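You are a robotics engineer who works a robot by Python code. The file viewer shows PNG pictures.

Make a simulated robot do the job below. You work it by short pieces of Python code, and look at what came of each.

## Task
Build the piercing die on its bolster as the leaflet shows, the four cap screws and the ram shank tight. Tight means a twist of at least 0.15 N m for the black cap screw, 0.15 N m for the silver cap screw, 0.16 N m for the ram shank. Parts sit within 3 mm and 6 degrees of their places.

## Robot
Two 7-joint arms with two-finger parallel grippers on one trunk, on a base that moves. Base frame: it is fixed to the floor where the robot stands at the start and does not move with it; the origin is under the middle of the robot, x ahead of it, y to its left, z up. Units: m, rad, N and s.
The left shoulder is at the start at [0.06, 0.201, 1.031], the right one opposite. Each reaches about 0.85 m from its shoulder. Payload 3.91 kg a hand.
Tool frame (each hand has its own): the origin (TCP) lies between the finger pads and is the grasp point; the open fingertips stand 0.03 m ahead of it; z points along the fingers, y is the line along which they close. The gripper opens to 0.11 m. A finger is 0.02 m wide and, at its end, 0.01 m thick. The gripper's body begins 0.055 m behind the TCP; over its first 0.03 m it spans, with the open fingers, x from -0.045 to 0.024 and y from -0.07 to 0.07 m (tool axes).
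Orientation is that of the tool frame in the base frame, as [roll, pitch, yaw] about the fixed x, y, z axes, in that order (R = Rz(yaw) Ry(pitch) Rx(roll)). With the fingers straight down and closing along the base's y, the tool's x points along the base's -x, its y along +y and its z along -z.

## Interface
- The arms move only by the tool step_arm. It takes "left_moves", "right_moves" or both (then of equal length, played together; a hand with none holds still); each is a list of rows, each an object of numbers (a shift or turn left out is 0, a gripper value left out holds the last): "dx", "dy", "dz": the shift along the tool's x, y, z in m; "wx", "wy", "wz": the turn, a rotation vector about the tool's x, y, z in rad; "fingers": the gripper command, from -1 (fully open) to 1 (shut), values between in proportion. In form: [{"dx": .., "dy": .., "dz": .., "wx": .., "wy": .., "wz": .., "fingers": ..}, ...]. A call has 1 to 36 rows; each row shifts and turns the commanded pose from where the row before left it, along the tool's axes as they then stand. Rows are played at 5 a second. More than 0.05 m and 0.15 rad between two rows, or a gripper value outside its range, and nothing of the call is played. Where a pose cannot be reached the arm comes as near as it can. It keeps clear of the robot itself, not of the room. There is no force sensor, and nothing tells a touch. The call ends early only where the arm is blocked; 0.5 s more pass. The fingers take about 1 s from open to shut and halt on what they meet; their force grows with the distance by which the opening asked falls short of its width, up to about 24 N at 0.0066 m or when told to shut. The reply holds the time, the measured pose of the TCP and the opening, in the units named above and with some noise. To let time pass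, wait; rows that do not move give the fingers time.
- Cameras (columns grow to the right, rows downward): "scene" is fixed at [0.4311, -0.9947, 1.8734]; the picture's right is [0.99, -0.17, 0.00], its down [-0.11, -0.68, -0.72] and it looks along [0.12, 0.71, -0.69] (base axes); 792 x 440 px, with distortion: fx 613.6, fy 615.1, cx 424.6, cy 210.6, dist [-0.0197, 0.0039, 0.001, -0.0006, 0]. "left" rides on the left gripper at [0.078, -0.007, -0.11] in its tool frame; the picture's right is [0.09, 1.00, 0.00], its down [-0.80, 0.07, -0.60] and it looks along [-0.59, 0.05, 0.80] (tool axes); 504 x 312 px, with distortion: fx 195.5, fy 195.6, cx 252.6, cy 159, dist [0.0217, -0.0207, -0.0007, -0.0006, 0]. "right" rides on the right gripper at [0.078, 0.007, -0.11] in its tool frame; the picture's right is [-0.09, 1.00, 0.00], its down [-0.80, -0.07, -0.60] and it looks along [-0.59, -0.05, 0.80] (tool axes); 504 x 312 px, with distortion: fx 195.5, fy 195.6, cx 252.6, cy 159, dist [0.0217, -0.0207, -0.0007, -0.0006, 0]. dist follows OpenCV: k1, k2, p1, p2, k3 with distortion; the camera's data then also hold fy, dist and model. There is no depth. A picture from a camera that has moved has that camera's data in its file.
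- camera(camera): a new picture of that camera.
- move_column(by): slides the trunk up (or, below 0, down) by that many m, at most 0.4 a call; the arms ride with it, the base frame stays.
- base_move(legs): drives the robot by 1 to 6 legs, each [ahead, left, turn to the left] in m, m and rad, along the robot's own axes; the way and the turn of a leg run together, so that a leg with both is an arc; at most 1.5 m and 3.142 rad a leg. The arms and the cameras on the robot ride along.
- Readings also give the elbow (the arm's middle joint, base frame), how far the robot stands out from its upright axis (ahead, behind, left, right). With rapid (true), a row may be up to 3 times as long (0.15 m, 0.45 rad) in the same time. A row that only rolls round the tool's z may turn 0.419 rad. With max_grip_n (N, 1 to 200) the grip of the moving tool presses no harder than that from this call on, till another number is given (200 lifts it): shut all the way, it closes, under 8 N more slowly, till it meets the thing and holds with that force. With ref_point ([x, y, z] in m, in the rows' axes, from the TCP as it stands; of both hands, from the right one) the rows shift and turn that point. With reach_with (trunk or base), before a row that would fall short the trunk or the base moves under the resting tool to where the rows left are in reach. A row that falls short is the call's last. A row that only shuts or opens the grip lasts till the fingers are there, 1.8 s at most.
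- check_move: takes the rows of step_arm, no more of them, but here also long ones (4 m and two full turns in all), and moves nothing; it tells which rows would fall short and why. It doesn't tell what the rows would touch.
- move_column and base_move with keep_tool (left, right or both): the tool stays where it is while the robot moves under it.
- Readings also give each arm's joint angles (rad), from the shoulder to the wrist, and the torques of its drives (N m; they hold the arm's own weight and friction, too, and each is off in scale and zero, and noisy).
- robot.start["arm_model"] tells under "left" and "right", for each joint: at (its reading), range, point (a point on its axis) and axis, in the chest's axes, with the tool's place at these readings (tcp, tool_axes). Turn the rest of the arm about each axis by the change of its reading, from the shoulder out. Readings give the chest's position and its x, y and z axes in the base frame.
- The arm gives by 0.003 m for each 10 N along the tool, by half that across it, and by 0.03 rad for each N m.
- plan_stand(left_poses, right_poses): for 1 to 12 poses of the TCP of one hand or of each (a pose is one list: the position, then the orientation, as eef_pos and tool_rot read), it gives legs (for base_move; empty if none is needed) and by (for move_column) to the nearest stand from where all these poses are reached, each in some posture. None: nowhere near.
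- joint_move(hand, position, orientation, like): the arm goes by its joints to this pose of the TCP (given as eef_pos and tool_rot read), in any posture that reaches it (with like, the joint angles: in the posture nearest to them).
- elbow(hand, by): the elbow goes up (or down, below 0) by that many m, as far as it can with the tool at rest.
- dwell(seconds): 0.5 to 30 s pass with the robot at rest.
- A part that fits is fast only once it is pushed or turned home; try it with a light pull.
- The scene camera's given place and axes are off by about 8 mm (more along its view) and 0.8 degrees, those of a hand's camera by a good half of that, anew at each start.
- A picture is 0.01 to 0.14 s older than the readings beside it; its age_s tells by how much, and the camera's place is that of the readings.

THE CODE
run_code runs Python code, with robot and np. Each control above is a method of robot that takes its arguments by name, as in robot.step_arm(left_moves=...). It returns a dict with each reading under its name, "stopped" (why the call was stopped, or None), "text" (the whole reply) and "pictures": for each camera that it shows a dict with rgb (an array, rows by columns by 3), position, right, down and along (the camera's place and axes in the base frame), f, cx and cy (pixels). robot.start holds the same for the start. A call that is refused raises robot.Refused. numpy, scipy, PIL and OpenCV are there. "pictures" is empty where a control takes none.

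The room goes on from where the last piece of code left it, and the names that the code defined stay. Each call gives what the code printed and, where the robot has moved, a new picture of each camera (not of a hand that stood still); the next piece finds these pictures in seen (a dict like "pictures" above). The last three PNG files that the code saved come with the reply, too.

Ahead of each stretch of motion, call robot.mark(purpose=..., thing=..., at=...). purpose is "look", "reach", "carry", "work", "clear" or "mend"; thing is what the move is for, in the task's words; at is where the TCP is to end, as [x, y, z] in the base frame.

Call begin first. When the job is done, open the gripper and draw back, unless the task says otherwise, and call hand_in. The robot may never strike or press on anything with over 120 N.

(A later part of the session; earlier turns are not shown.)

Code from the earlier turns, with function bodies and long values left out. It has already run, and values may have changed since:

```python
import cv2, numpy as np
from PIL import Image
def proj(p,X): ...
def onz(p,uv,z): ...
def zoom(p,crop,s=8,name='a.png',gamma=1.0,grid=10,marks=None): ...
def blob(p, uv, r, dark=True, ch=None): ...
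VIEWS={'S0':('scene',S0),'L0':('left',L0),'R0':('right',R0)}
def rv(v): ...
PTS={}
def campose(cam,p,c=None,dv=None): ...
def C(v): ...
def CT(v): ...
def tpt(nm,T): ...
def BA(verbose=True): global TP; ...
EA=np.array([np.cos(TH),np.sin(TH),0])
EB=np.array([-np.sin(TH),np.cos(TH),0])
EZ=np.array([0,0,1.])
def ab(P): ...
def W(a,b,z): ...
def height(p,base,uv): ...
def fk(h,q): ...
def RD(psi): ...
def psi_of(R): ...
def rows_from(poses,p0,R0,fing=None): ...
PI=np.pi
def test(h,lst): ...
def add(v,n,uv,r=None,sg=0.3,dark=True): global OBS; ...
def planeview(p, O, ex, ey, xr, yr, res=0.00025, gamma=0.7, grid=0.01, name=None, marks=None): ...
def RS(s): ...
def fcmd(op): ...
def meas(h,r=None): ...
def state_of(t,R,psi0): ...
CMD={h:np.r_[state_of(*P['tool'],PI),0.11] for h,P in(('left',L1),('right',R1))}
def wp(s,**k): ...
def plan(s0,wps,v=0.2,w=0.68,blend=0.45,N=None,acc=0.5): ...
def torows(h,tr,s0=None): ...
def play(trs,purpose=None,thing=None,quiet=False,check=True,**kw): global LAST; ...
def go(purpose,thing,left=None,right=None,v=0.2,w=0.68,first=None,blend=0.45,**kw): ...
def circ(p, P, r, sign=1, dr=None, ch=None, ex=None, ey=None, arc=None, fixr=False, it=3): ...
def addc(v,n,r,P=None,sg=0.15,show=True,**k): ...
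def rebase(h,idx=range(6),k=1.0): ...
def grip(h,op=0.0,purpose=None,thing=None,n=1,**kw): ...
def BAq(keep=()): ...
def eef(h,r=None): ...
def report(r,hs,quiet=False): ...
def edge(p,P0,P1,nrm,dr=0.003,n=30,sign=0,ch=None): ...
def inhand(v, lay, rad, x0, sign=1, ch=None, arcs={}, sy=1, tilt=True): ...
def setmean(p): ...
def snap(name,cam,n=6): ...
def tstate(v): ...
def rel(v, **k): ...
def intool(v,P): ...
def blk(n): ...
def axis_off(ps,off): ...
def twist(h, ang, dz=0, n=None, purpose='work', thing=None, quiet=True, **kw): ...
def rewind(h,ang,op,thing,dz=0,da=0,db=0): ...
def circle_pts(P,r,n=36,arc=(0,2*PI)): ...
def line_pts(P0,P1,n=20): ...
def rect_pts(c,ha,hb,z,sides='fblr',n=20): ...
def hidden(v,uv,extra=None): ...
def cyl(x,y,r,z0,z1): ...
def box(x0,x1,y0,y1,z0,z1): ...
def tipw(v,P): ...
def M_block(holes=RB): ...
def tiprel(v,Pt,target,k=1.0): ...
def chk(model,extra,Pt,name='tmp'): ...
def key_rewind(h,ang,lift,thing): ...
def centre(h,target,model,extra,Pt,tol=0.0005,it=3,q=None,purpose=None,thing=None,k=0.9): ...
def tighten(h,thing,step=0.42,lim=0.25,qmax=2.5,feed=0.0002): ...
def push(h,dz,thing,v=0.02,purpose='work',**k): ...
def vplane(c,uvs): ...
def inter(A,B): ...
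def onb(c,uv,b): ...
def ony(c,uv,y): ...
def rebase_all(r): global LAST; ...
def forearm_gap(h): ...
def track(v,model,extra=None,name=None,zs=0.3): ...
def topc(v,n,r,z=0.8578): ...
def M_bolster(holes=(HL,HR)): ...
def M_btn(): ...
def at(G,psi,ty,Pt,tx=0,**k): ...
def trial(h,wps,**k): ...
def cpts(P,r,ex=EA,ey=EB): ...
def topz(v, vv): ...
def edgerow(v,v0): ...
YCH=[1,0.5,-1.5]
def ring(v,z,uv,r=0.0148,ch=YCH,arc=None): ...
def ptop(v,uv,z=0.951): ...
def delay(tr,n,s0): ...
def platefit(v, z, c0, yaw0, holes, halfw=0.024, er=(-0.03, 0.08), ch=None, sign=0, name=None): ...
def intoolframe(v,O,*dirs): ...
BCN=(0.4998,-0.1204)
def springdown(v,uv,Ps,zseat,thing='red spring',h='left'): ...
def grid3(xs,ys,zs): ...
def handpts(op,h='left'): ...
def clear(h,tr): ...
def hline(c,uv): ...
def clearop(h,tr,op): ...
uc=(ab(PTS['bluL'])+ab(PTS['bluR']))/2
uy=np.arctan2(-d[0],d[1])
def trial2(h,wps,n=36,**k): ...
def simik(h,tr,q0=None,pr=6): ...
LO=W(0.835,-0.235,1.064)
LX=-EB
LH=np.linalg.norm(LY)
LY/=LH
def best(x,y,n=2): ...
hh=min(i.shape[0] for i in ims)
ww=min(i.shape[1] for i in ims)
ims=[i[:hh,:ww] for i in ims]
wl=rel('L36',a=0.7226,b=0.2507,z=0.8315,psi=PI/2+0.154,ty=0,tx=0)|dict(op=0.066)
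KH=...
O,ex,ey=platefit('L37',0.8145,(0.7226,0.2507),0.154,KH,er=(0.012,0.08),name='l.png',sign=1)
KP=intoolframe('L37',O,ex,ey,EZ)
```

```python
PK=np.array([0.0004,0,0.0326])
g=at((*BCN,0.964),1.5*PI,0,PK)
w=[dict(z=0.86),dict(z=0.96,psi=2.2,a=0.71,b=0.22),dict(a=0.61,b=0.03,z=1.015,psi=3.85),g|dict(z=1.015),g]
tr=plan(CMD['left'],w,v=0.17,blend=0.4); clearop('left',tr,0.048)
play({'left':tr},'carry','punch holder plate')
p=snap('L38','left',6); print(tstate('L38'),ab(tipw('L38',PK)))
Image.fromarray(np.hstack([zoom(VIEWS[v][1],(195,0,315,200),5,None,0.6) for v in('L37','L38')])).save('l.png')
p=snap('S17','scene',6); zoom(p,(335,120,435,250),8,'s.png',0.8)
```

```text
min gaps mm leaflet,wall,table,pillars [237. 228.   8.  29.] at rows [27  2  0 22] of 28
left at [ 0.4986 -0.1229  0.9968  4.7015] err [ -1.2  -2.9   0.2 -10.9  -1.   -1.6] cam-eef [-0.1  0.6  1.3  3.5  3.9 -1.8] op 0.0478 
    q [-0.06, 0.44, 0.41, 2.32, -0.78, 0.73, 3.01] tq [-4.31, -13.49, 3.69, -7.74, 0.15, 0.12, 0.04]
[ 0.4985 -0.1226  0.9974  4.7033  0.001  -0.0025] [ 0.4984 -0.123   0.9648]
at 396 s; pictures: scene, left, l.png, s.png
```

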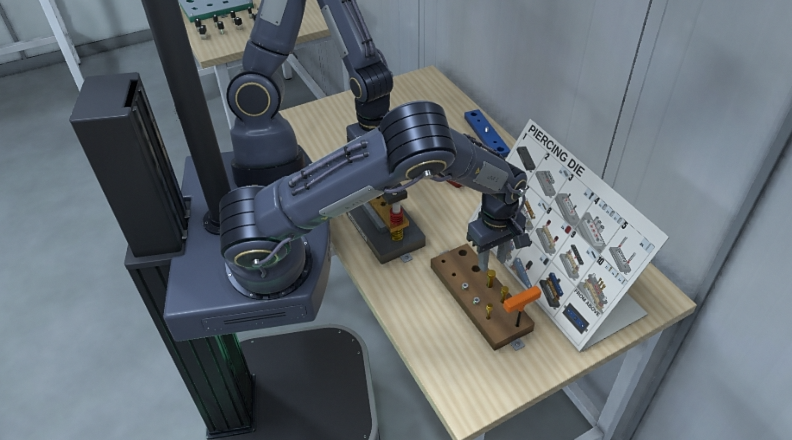

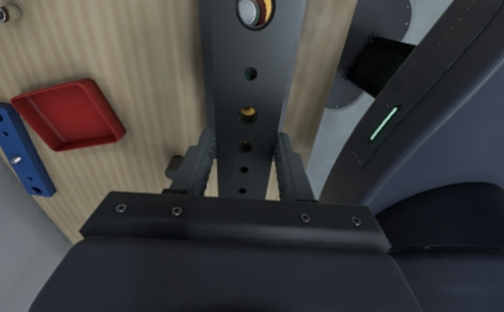

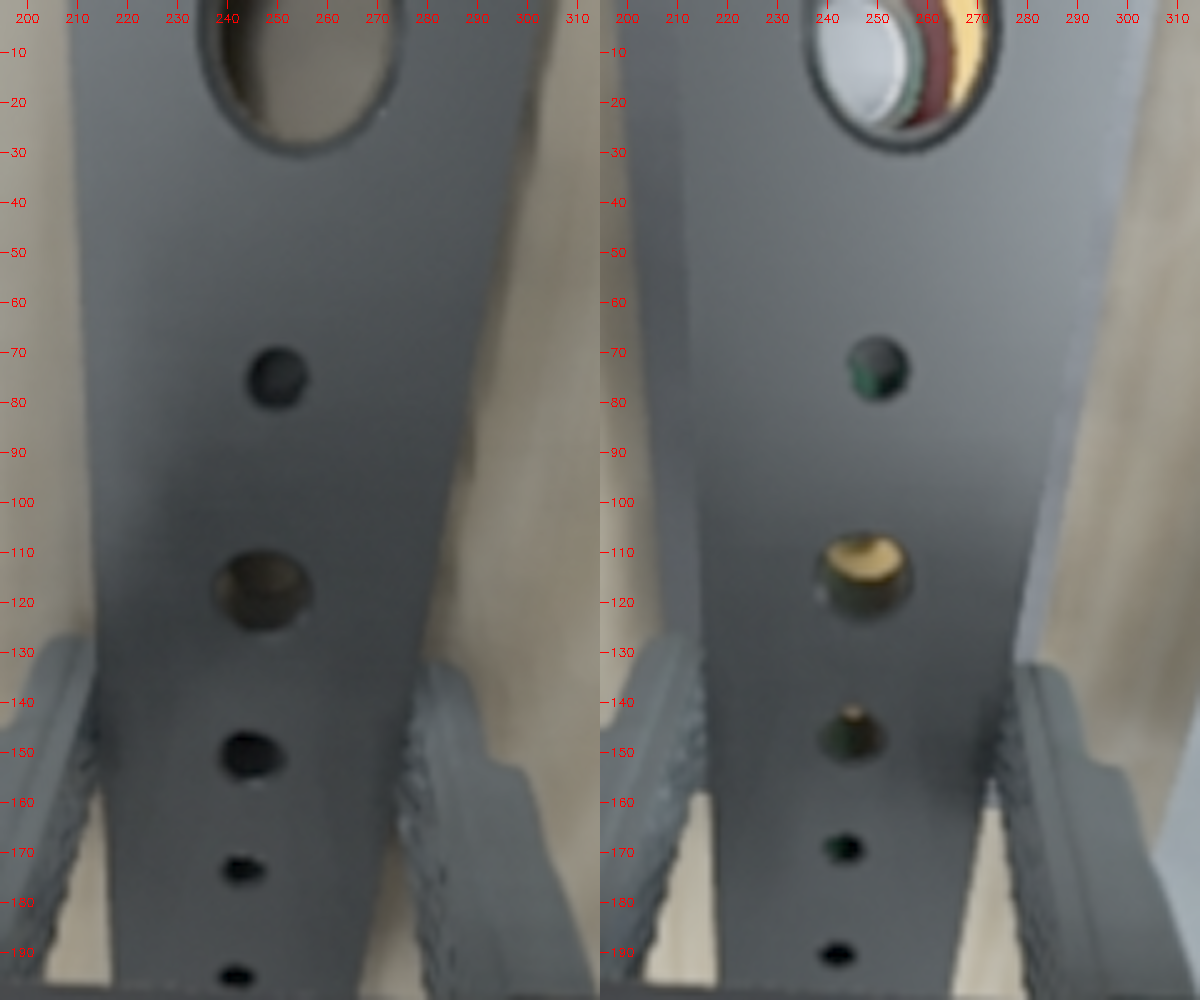

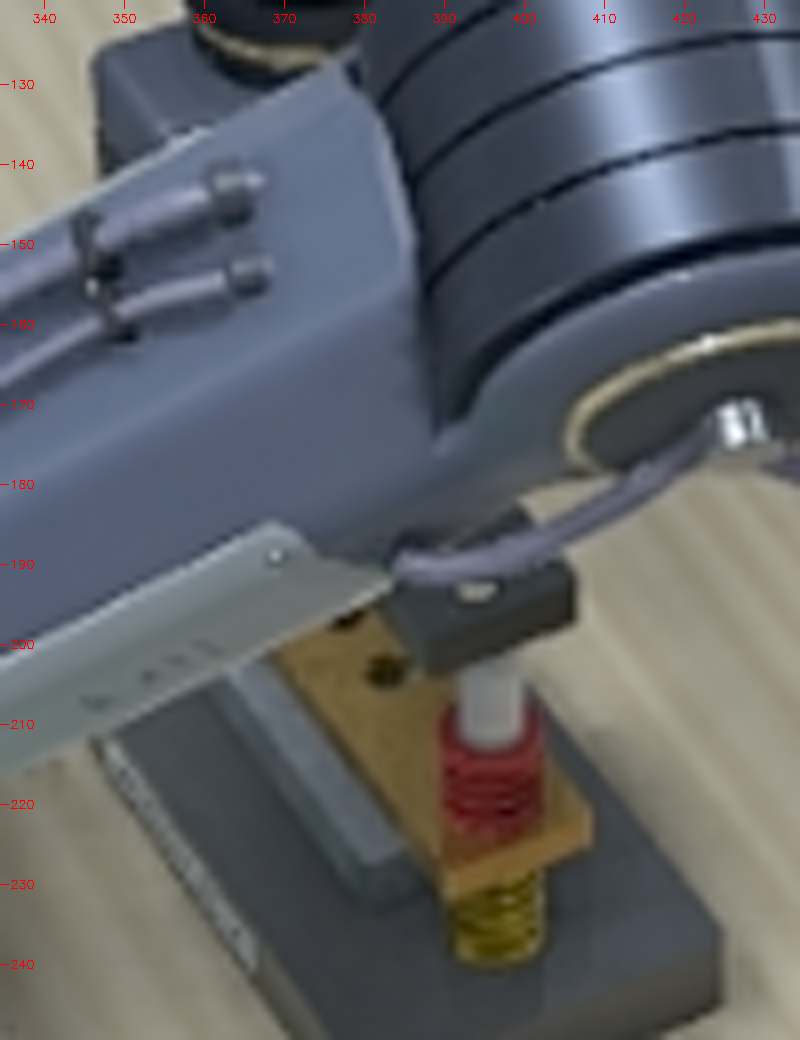

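```python
def handplate(v,holes,x0,sign=1,ch=None):
    # plate's top face in the tool frame: x=(x,y,z,yaw,pitch); holes at s along tool x
    lay={i:(h[0],0.0) for i,h in enumerate(holes)}; rad={i:h[1] for i,h in enumerate(holes)}; arcs={i:h[2] for i,h in enumerate(holes) if h[2] is not None}
    return inhand(v,lay,rad,x0,sign=sign,ch=ch,arcs=arcs)
HK=[(0.0878,0.0108,(PI/2-0.2,1.5*PI+0.2)),(0.0538,0.0038,None),(0.0246,0.007,None),(-0.0031,0.0052,None),(-0.0267,0.0035,None),(-0.0538,0.0038,None)]
t7,R7_=handplate('L37',HK,[0.0004,0,0.0166,0,0]); t8,R8_=handplate('L38',HK,[0.0004,0,0.021,0,0])
c=C('L38')
Q=onz(c,np.array([245.5,11.5]),0.951); Q,r,e=circ(c,Q,0.0068,-1,dr=0.0015,arc=(PI/2-0.3,1.5*PI-0.3),fixr=True); print('pillar',ab(Q),r,e)
hR=tipw('L38',t8+R8_@[0.0878,0,0.016]); hL=tipw('L38',t8+R8_@[-0.0878,0,0.016]); print('holes',ab(hR),ab(hL))
zoom(c,(225,0,285,40),20,'l.png',0.8,marks=[proj(c,cpts(Q,0.0068)),proj(c,cpts(hR,0.0105))])
```

```text
L37 in hand [  0.42  -0.19  17.59  -0.89 -20.85] rms px 0.30
L38 in hand [ 0.43 -0.06 22.62 -0.7  -8.31] rms px 0.31
pillar [ 0.5037 -0.2077  0.951 ] 0.0068 0.00019715576881213274
holes [ 0.4977 -0.2107  0.9582] [ 0.4992 -0.0351  0.9595]
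at 396 s; pictures: l.png
```

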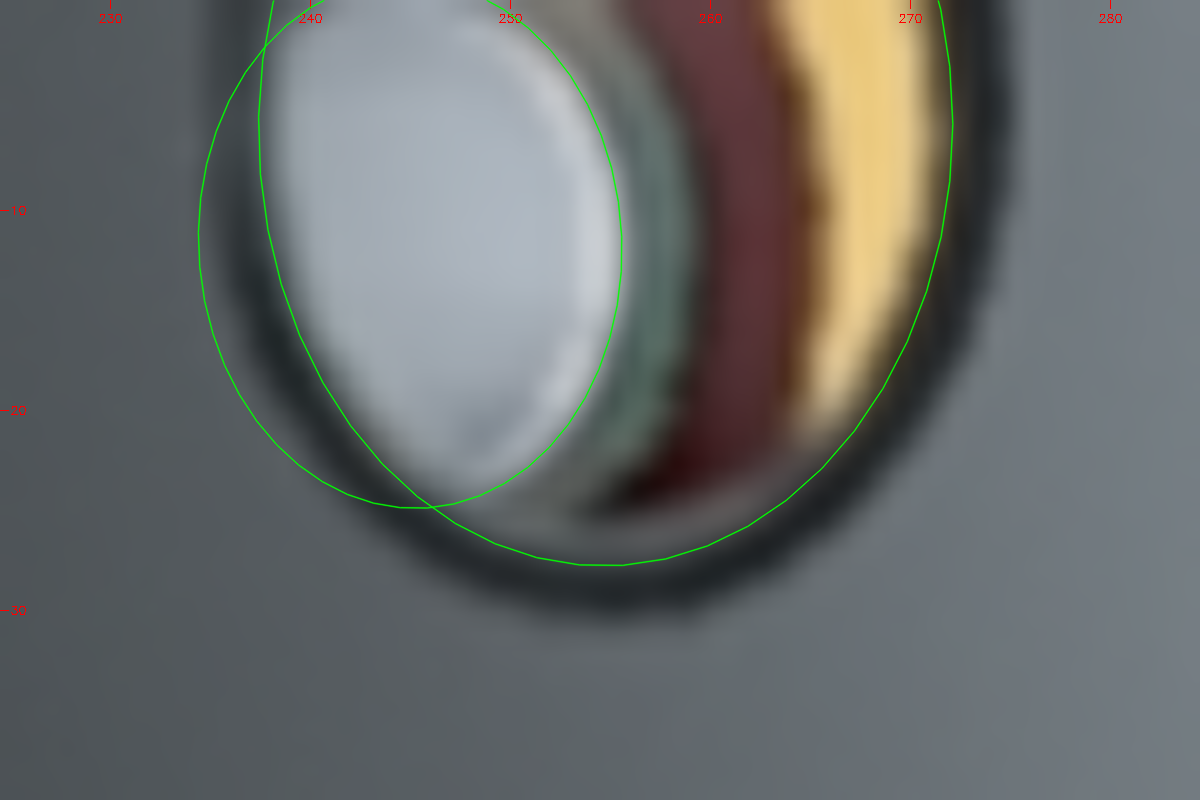

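```python
c=C('L38')
for a0 in(0.4998-0.06,0.4998+0.06):
    print('bolster edge',a0,edge(c,W(a0,-0.205,0.8285),W(a0,-0.10,0.8285),EA,dr=0.006)*1e3)
Qs,r,e=circ(c,W(0.5025,-0.2085,0.909),0.0148,0,dr=0.003,arc=(PI-0.7,PI+0.7),fixr=True); print('red spring',ab(Qs),e)
for n in('bluL','bluR','bluSL','bluSR'):
    Q_,r,e=circ(c,PTS[n],0.0105 if len(n)==4 else 0.005,1,dr=0.004); print(n,(ab(Q_)-ab(PTS[n]))*1e3,r,e)
print(ab(onz(c,blob(c,(173.5,170),4),0.838)))
planeview(c,W(0,0,0.8285),-EB,-EA,(0.0,0.25),(-0.62,-0.38),res=0.00025,name='l.png',gamma=0.7)
```

```text
bolster edge 0.4398 [0.9775 0.8995]
bolster edge 0.5598000000000001 [1.3663 0.7414]
red spring [ 0.5024 -0.2064  0.909 ] 0.0004213229499159678
bluL [-0.6133 -0.0912  0.    ] 0.00879091023417501 0.0009268183252465032
bluR [-1.2    4.478  0.   ] 0.006522768183711509 0.0009622940970879974
bluSL [0.9422 0.8492 0.    ] 0.004292405402986347 0.0007579422453024958
bluSR [0.1987 1.3758 0.    ] 0.0038453414599488767 0.0004601703330850535
[0.6251 0.0153 0.838 ]
at 396 s; pictures: l.png
```

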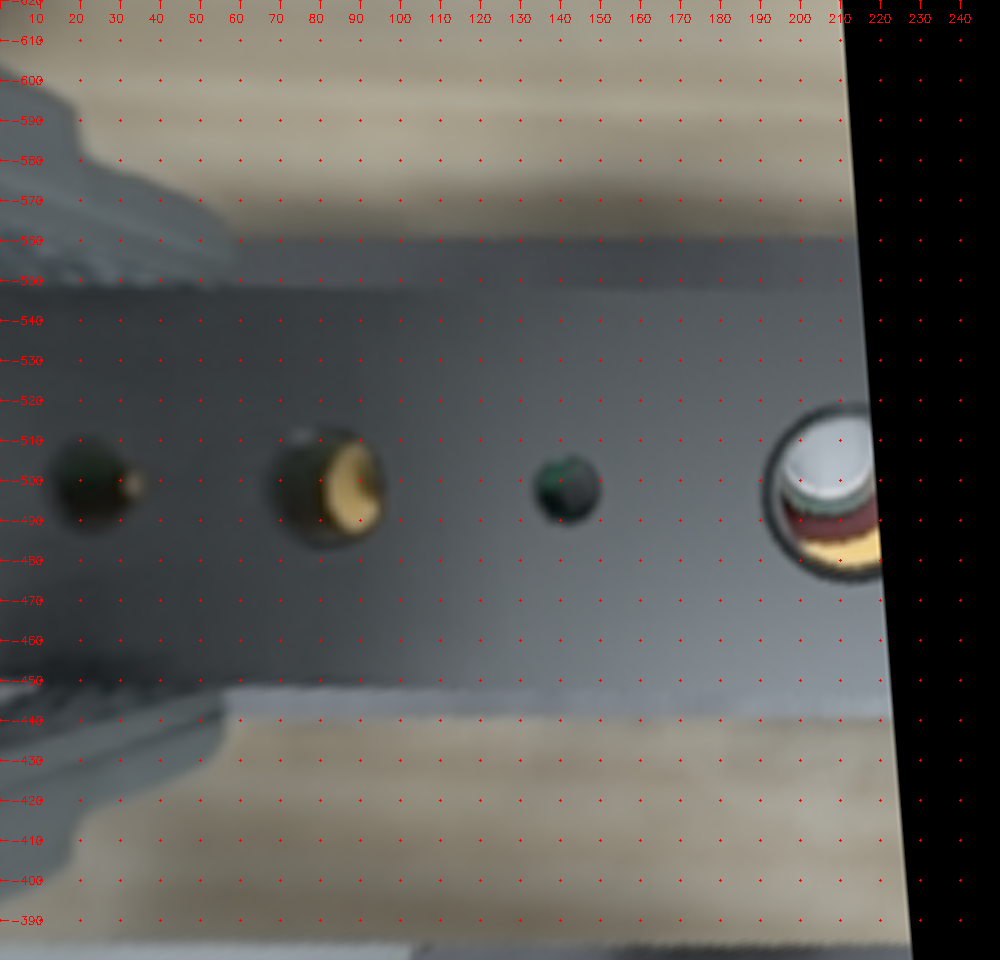

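```python
go('carry','punch holder plate',left=[dict(da=0.0034,db=0.0027,dz=-0.003,dpsi=0.018)],v=0.03)
def platechk(v,HKs,x0,th,uv0=None):
    t8,R8_=handplate(v,HKs,x0); c=C(v)
    hR=tipw(v,t8+R8_@[0.0878,0,th]); hL=tipw(v,t8+R8_@[-0.0878,0,th])
    Q=W(ab(hR)[0],ab(hR)[1],0.951) if uv0 is None else onz(c,np.array(uv0,float),0.951)
    Q,r,e=circ(c,Q,0.0068,-1,dr=0.002,arc=(-0.3,PI+0.3) if tstate(v)[3]>PI else (PI-0.3,2*PI+0.3),fixr=True); print('pillar',ab(Q),e,'holes',ab(hR),ab(hL))
    print('bolster',[(edge(c,W(a0,-0.205,0.8285),W(a0,-0.10,0.8285),EA,dr=0.005)*1e3).round(1) for a0 in(0.4398,0.5598)])
    u=proj(c,hR); zoom(c,(int(u[0])-30,0,int(u[0])+30,40),20,'l.png',0.8,marks=[proj(c,cpts(Q,0.0068)),proj(c,cpts(hR,0.0105))])
snap('L39','left',6); platechk('L39',HK,[0.0004,0,0.0226,0,0],0.016)
```

```text
left at [ 0.502  -0.1185  0.9928  4.7255] err [-1.2 -1.2 -0.8 -4.9  1.  -3.6] cam-eef [-1.3 -1.2  1.6 -0.7  2.4  1. ] op 0.0478 
    q [-0.09, 0.44, 0.35, 2.33, -0.77, 0.7, 3.0] tq [-4.33, -13.61, 3.59, -7.1, -0.08, -0.2, 0.03]
L39 in hand [ 1.07 -0.06 21.39  0.26  4.44] rms px 0.33
pillar [ 0.5034 -0.2084  0.951 ] 0.00016870134444004313 holes [ 0.5024 -0.2082  0.9568] [ 0.5002 -0.0326  0.9556]
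bolster [array([0.8, 0.8]), array([0.8, 0.6])]
at 398 s; pictures: scene, left, l.png
```

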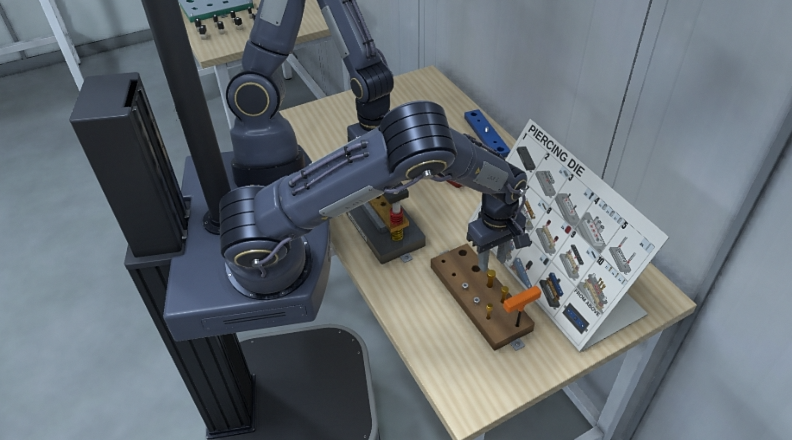

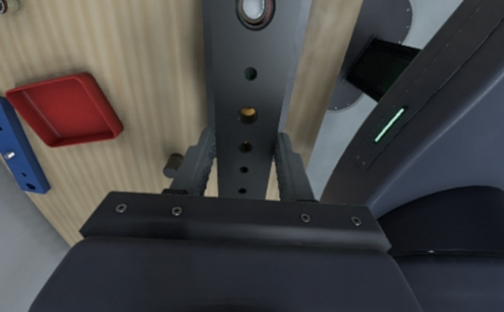

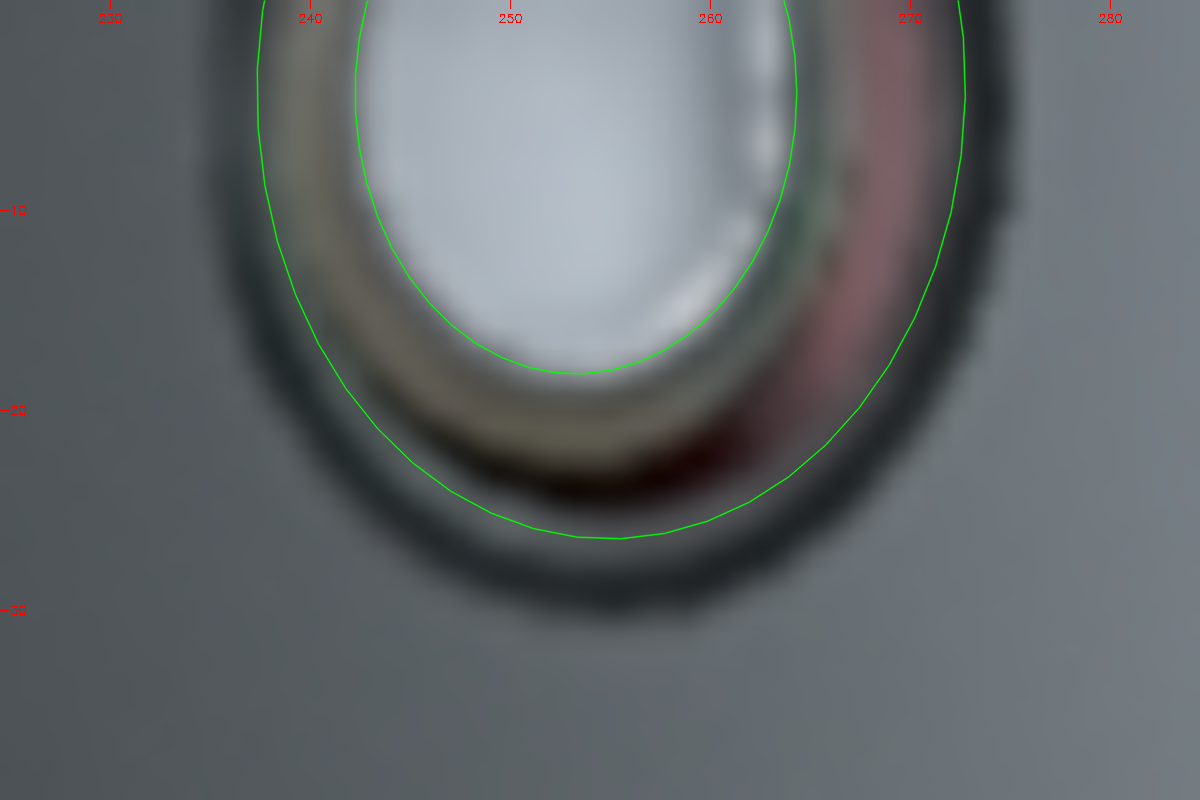

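```python
m=push('left',-0.016,'punch holder plate',v=0.04,purpose='carry',da=0.0005)
snap('L40','left',4); t8,R8_=handplate('L40',HK,[0.0004,0,0.0226,0,0])
Image.fromarray(np.hstack([zoom(VIEWS[v][1],(195,0,315,200),5,None,0.6) for v in('L39','L40')])).save('l.png')
```

```text
moved -16.4 of -16.0 pos [ 0.5023 -0.1185  0.9764] err [-1.4 -1.2 -1.2 -4.9  1.  -5.6] op 0.0478 tq [-3.99, -13.23, 2.93, -6.4, -0.08, 0.27, -0.01]
L40 in hand [ 0.46 -0.05 22.56 -0.49 -7.48] rms px 0.23
at 399 s; pictures: scene, left, l.png
```

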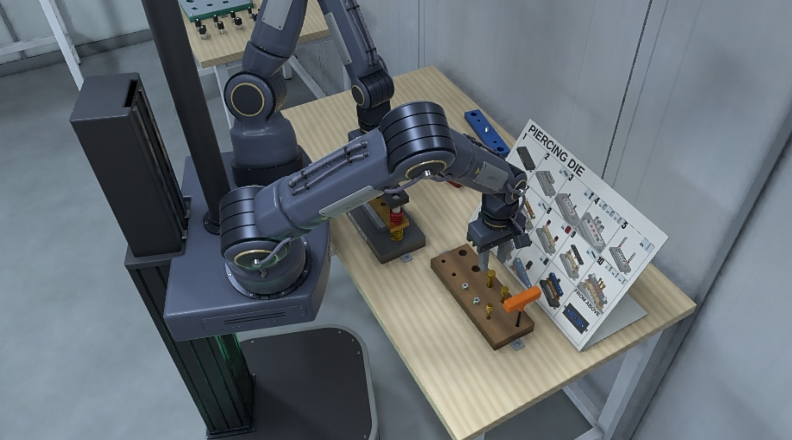

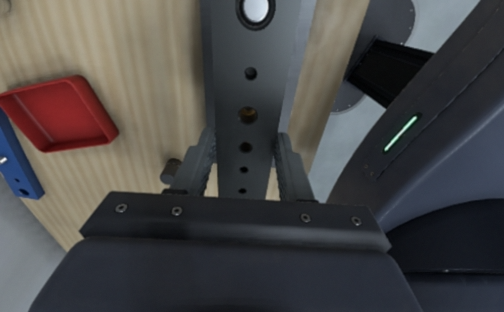

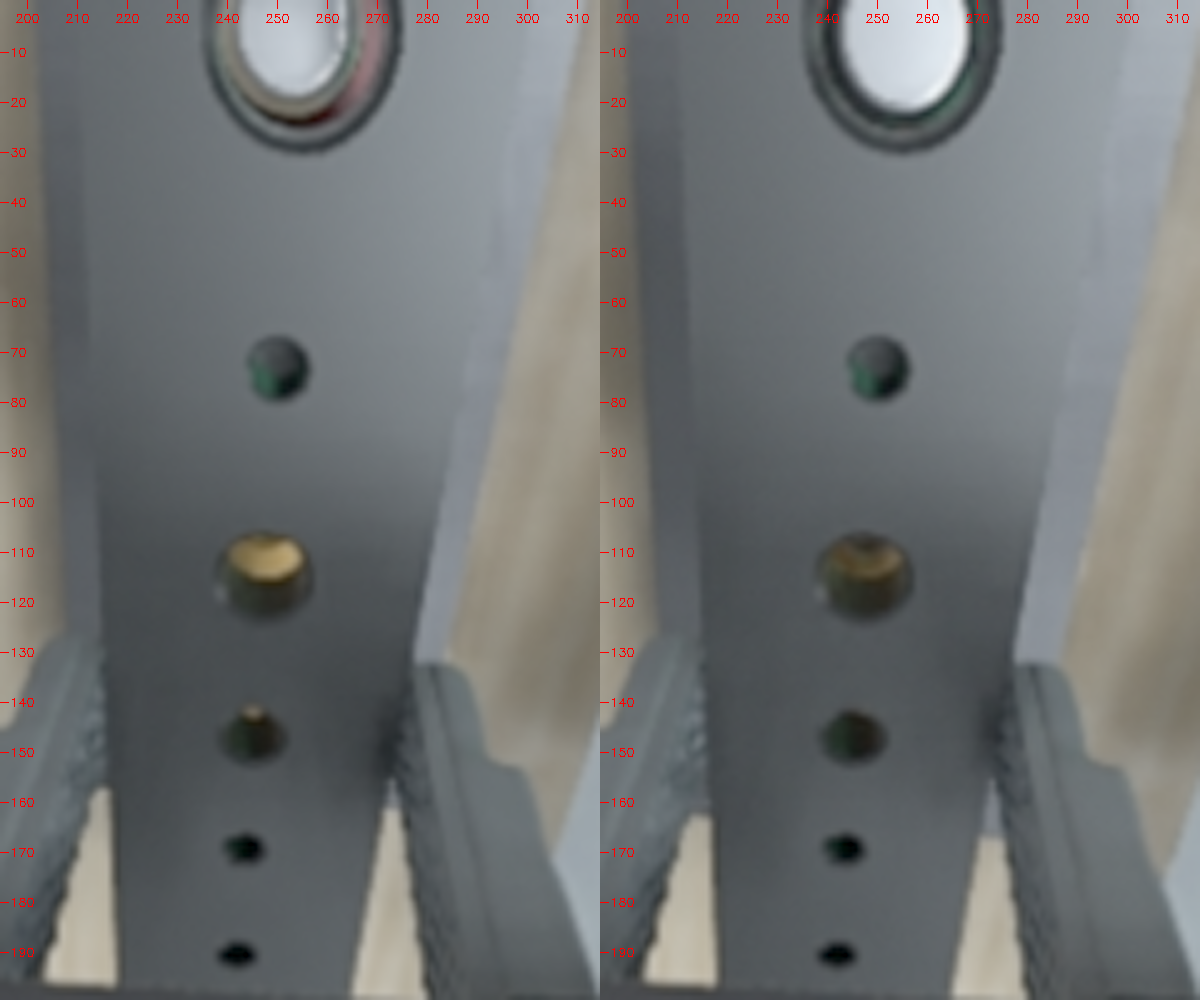

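```python
m=push('left',-0.036,'punch holder plate',v=0.05,purpose='carry',da=-0.0011,dpsi=-0.011)
snap('L41','left',4); t8,R8_=handplate('L41',HK,[0.0004,0,0.0226,0,0]); print(tstate('L41'),ab(tipw('L41',t8)))
ims=[]
for n in('pL','pM','pS'):
    c=C('R56'); P=PTS[n].copy(); d=c['position']-P; d[2]=0; d/=np.linalg.norm(d); ex=np.cross(EZ,d); P[2]=0
    ims.append(planeview(c,P,ex,-EZ,(-0.02,0.02),(-0.885,-0.81),res=0.0001,grid=0.005,gamma=0.7))
Image.fromarray(np.hstack(ims)).save('r.png'); print(ab(C('R56')['position']))
c=C('R61')
for n,r in(('pL',.009),('pM',.0078),('pS',.006)):
    Q,rr,e=circ(c,PTS[n],r,-1,ch=YCH,dr=0.002); print(n,ab(Q),rr,e)
zoom(c,(225,0,335,135),8,'r2.png',0.8)
```

```text
moved -27.6 of -36.0 pos [ 0.5029 -0.1173  0.9488] err [ 0.3 -0.   7.2  4.1  1.  -5.6] op 0.0478 tq [-3.95, -9.12, 1.43, -3.84, -0.37, -0.6, -0.33]
L41 in hand [ 0.38 -0.1  22.57 -0.09 -9.2 ] rms px 0.13
[ 0.5023 -0.1186  0.9488  4.724   0.0014 -0.0037] [ 0.5023 -0.119   0.9263]
[ 0.467  -0.6016  0.9406]
pL [ 0.611  -0.435   0.8656] 0.009632798830438142 0.0004933125570431318
pM [ 0.6109 -0.4844  0.8659] 0.007693240738870289 0.00018366705528146017
pS [ 0.5588 -0.5041  0.8663] 0.006809864805392577 0.00033968447345573895
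at 401 s; pictures: scene, left, r.png, r2.png
```

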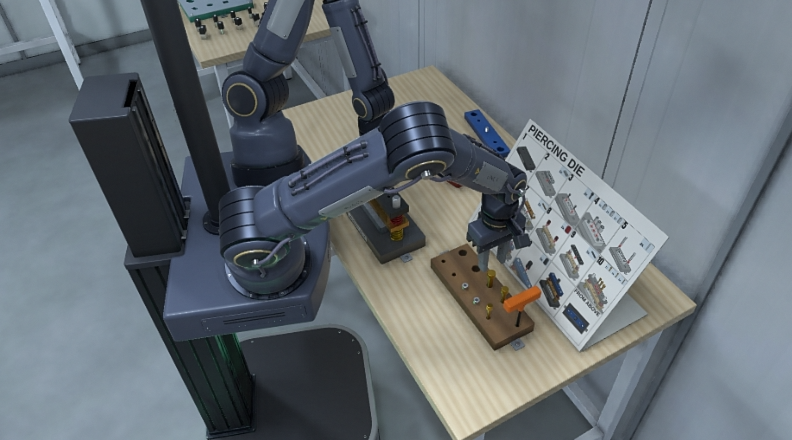

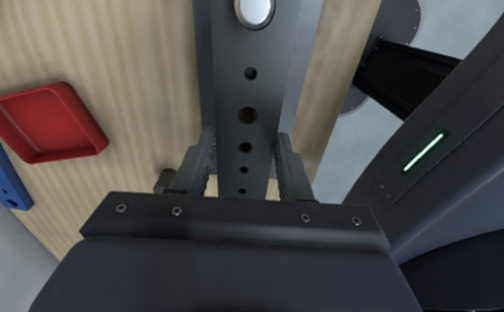

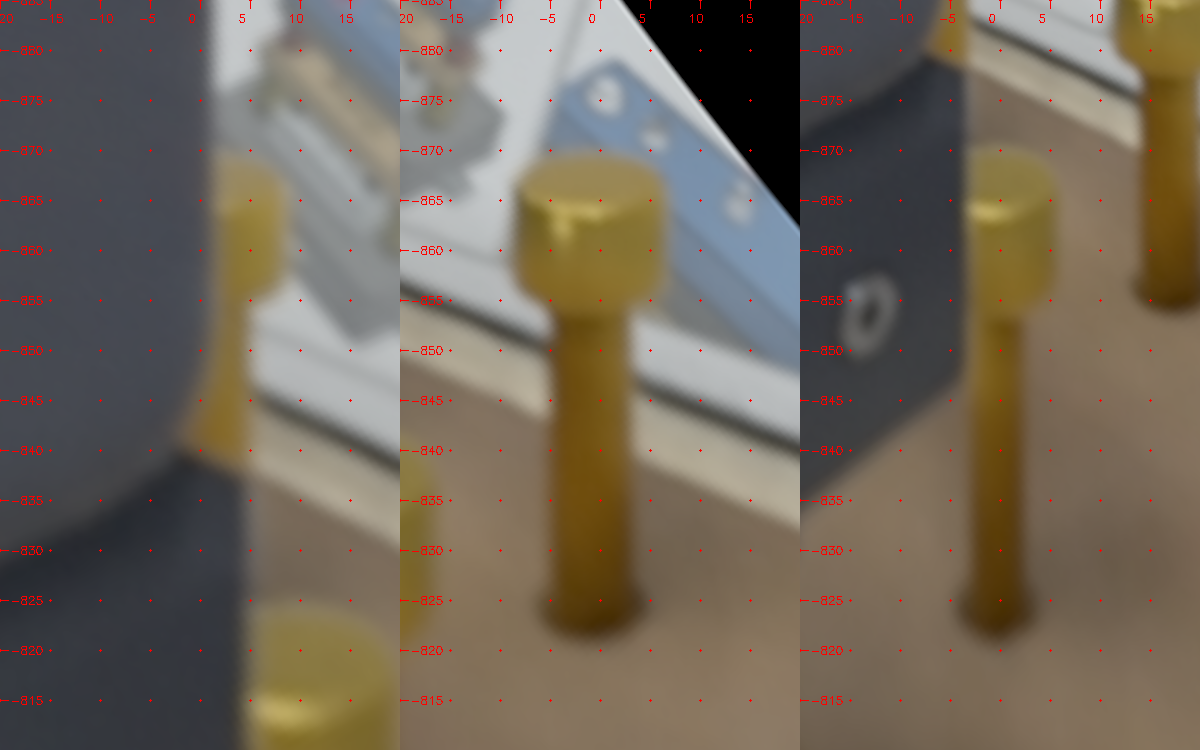

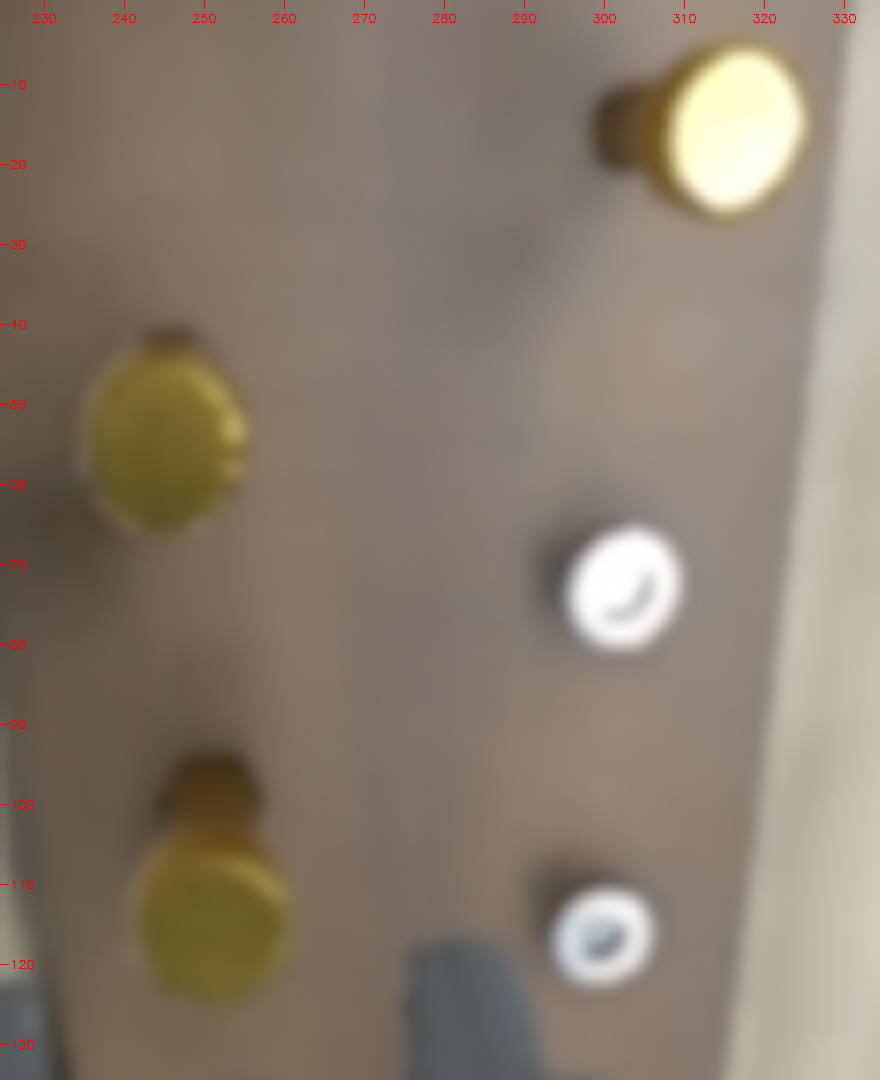

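```python
def bolst(v,b0=-0.205,b1=-0.09):
    c=C(v); o=np.array([edge(c,W(a0,b0,0.8285),W(a0,b1,0.8285),EA,dr=0.005) for a0 in(0.4398,0.5598)]); print('bolster edges',(o*1e3).round(1).tolist()); return o
o=bolst('L41'); c=C('L41')
print('holes',ab(tipw('L41',t8+R8_@[0.0878,0,0])),ab(tipw('L41',t8+R8_@[-0.0878,0,0])))
Q,r,e=circ(c,W(0.503,-0.207,0.951),0.0068,-1,dr=0.002,arc=(-0.3,PI+0.3),fixr=True); print('pillar',ab(Q),e)
for a0 in(0.4758,0.5238): print('gold edge',edge(c,W(a0,-0.205,0.880),W(a0,-0.15,0.880),EA,dr=0.004)*1e3)
planeview(c,W(0,0,0.8285),-EB,-EA,(0.0,0.25),(-0.62,-0.38),res=0.00025,name='l.png',gamma=0.7);
```

```text
bolster edges [[1.0, 1.2], [1.0, 0.6]]
holes [ 0.5033 -0.2068  0.9256] [ 0.5013 -0.0312  0.927 ]
pillar [ 0.5037 -0.207   0.951 ] 0.0001758915392474345
gold edge [-0.7236  0.7131]
gold edge [ 0.2464 -0.4967]
at 401 s; pictures: l.png
```

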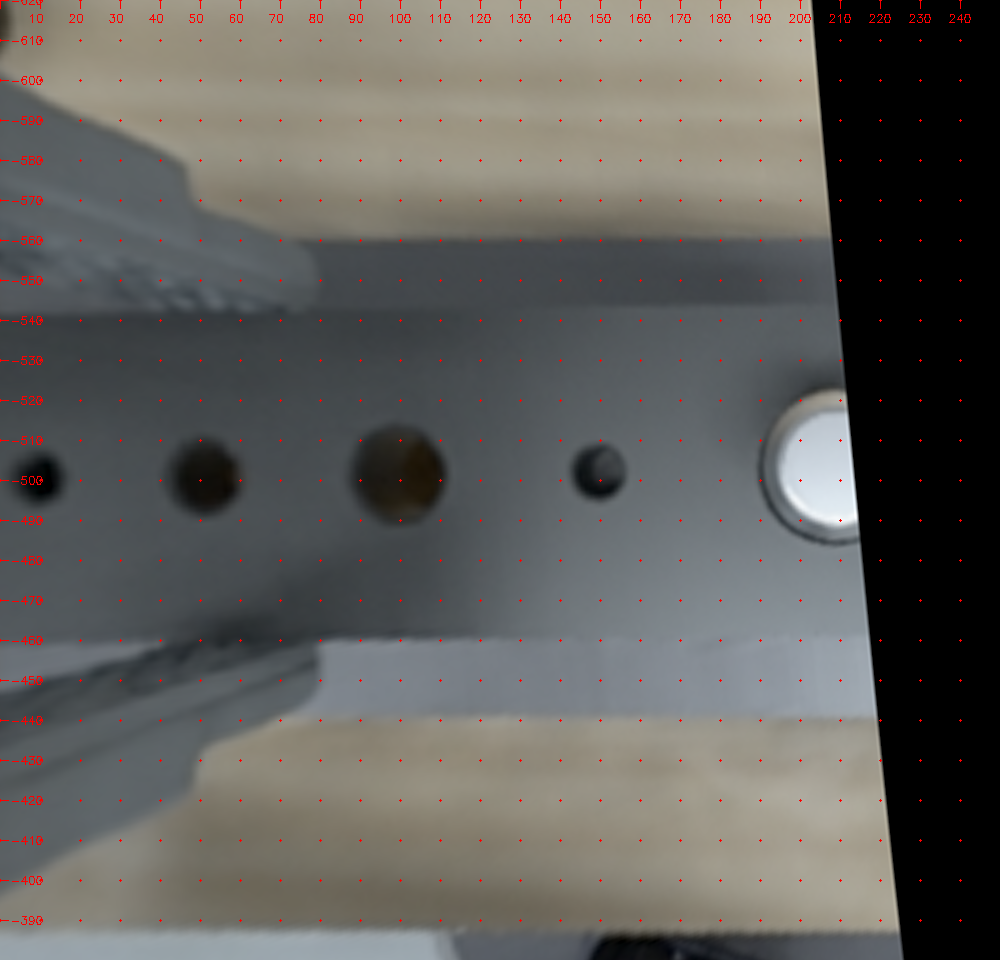

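```python
go('work','punch holder plate',left=[dict(z=0.9515,da=-0.0008,dpsi=-0.004)],v=0.03)
def state_k(v):
    snap(v,'left',6); t8,R8_=handplate(v,HK,[0.0004,0,0.0226,0,0]); o=bolst(v); c=C(v)
    print('holes',ab(tipw(v,t8+R8_@[0.0878,0,0])),ab(tipw(v,t8+R8_@[-0.0878,0,0])))
    Q,r,e=circ(c,W(0.502,-0.207,0.951),0.0068,-1,dr=0.002,arc=(-0.3,PI+0.3),fixr=True); print('pillar',ab(Q),e)
    zoom(c,(195,0,315,200),5,'l.png',0.6)
state_k('L42')
```

```text
left at [ 0.5013 -0.1198  0.9517  4.7185] err [-0.5 -2.5  0.2  3.1 -2.  -3.6] cam-eef [-0.9 -0.4 -0.5  0.4  2.5  0.2] op 0.0478 
    q [-0.52, 0.58, -0.2, 2.34, -0.57, 0.41, 2.8] tq [-4.95, -12.82, 1.79, -4.85, -0.03, -0.03, -0.07]
L42 in hand [ 0.76 -0.13 21.89 -4.11 -0.77] rms px 0.12
bolster edges [[0.4, 0.6], [0.7, -0.0]]
holes [ 0.5018 -0.2085  0.9294] [ 0.5    -0.033   0.9297]
pillar [ 0.5019 -0.2082  0.951 ] 0.00018574250565813396
at 402 s; pictures: scene, l.png
```

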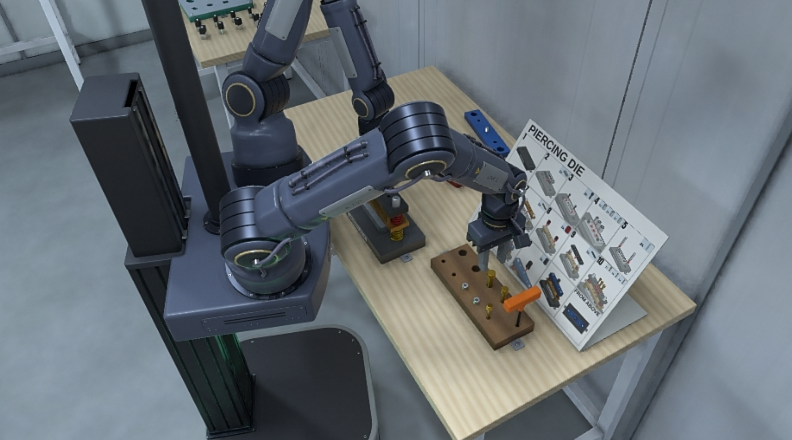

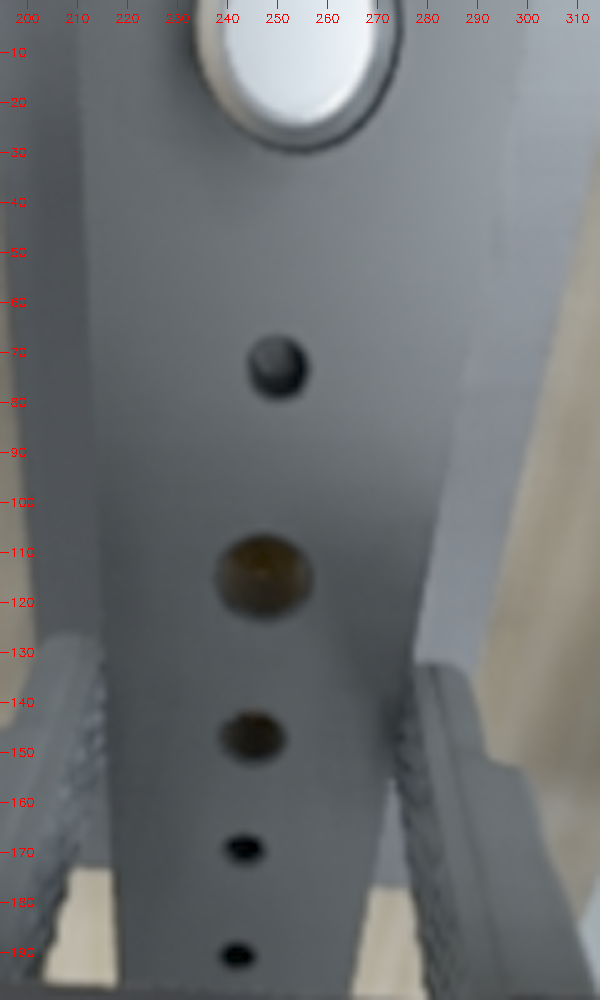

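```python
push('left',-0.007,'punch holder plate',v=0.02)
robot.mark(purpose='clear',thing='punch holder plate',at=W(0.5,-0.12,1.01).round(3).tolist())
play({'left':np.array([wp(CMD['left'],dz=0.002,op=0.062),wp(CMD['left'],dz=0.004,op=0.066),wp(CMD['left'],dz=0.005,op=0.066)])},quiet=True)
for ps in(1.5*PI,PI/2):
  for ty_ in(0,0.25,-0.25):
    w=[dict(z=1.015),dict(a=0.7,b=0.0,z=1.0,psi=(1.5*PI+ps)/2),at((uc[0],uc[1],0.865),ps+uy,ty_,[0,0,0.02]),at((uc[0],uc[1],0.8115),ps+uy,ty_,[0,0,0.02])]
    print(ps,ty_,trial2('left',w)[:420])
```

```text
moved -2.5 of -7.0 pos [ 0.5022 -0.1195  0.9492] err [ 0.4 -2.2  4.7  3.1 -0.  -1.6] op 0.0478 tq [-3.97, -9.56, 1.09, -1.03, 0.24, 0.29, -0.18]
4.71238898038469 0 every row is in reach
4.71238898038469 0.25 every row is in reach
4.71238898038469 -0.25 every row is in reach
1.5707963267948966 0 every row is in reach
1.5707963267948966 0.25 every row is in reach
1.5707963267948966 -0.25 every row is in reach
at 404 s; pictures: scene, left
```

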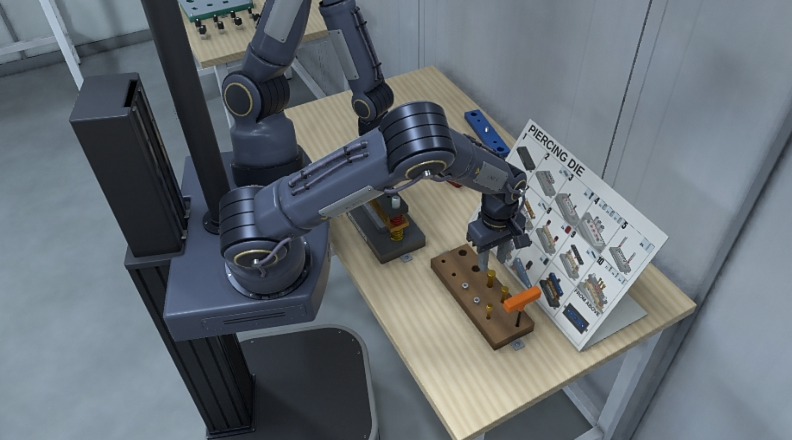

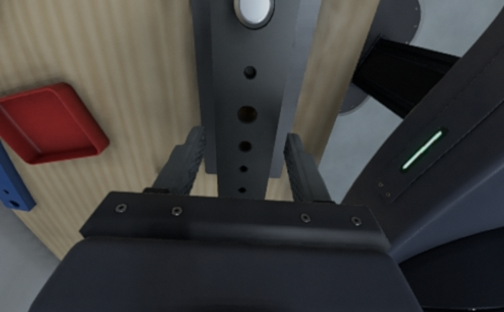

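```python
trL=plan(CMD['left'],[dict(z=1.015),dict(a=0.72,b=-0.01,z=1.0,psi=1.5*PI-0.08,op=0.07),dict(a=uc[0],b=uc[1]+0.001,z=0.90,psi=1.5*PI+uy,ty=0,tx=0)],v=0.2,blend=0.3); clear('left',trL)
wr=rel('R61',a=0.6109,b=-0.4346,z=0.8878,psi=1.5*PI,ty=0,tx=0)|dict(op=0.032)
trR=plan(CMD['right'],[wr],v=0.06)
play({'right':delay(trR,6,CMD['right']),'left':trL},'reach','large punch')
grip('right',0.0,'reach','large punch')
p=snap('R62','right',6); print(tstate('R62')); zoom(p,(215,90,295,170),10,'r.png',0.7)
q=snap('L43','left',8)
BH=[(0.0878,0.0105,None),(0.0538,0.005,None),(-0.0538,0.005,None),(-0.0878,0.0105,(0.3,PI-0.3))]
O,ex,ey=platefit('L43',0.817,uc[:2],uy,BH,er=(-0.08,0.08),name='l.png',sign=1); print(tstate('L43'))
```

```text
min gaps mm leaflet,wall,table,pillars [134.  26.  72.  48.] at rows [10 15 15  4] of 16
right at [ 0.6139 -0.435   0.887   4.7155] err [ 2.2 -1.2 -0.3  5.  -0.9 -5.3] cam-eef [-1.1  1.1  2.8 -0.8  2.3 -0.3] op 0.0334 
    q [0.02, 0.97, 0.13, 1.6, -0.71, 0.74, -1.27] tq [-4.02, -22.49, 1.73, -2.81, -0.14, -0.05, 0.07]
left at [0.924  0.0392 0.9015 4.5625] err [ 0.1 -1.1  1.5  2.3 -1.   1.6] cam-eef [-0.2 -1.4  2.4  0.5  1.   1.1] op 0.0701 
    q [0.28, 1.23, -0.19, 0.61, -0.17, 1.19, 1.48] tq [-8.04, -24.68, 0.65, -8.57, 0.04, -0.11, -0.03]
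right at [ 0.6136 -0.4344  0.8874  4.7055] err [ 1.8 -0.6  0.1 -5.   1.1 -1.1] cam-eef [-0.5 -0.   2.   1.3  5.3 -1.2] op 0.0179 
    q [0.01, 0.97, 0.13, 1.6, -0.72, 0.73, -1.26] tq [-3.61, -21.82, 1.57, -3.61, -0.3, -0.33, 0.04]
[ 0.6134 -0.4344  0.8884  4.7062  0.0037 -0.    ]
  hole 0.0878 d -0.42 -0.91 r 9.58 e 0.43
  hole 0.0538 d -0.04 -0.3 r 4.49 e 0.17
  hole -0.0538 d 0.0 0.3 r 5.29 e 0.19
  hole -0.0878 d -0.17 0.7 r 10.50 e 0.12
  edges [[0.31, 0.27], [-0.15, 0.17]]
L43 plate [0.9245 0.0394] yaw -0.1502
[0.9246 0.0369 0.9023 4.5633 0.0006 0.0018]
at 409 s; pictures: scene, right, left, r.png, l.png
```

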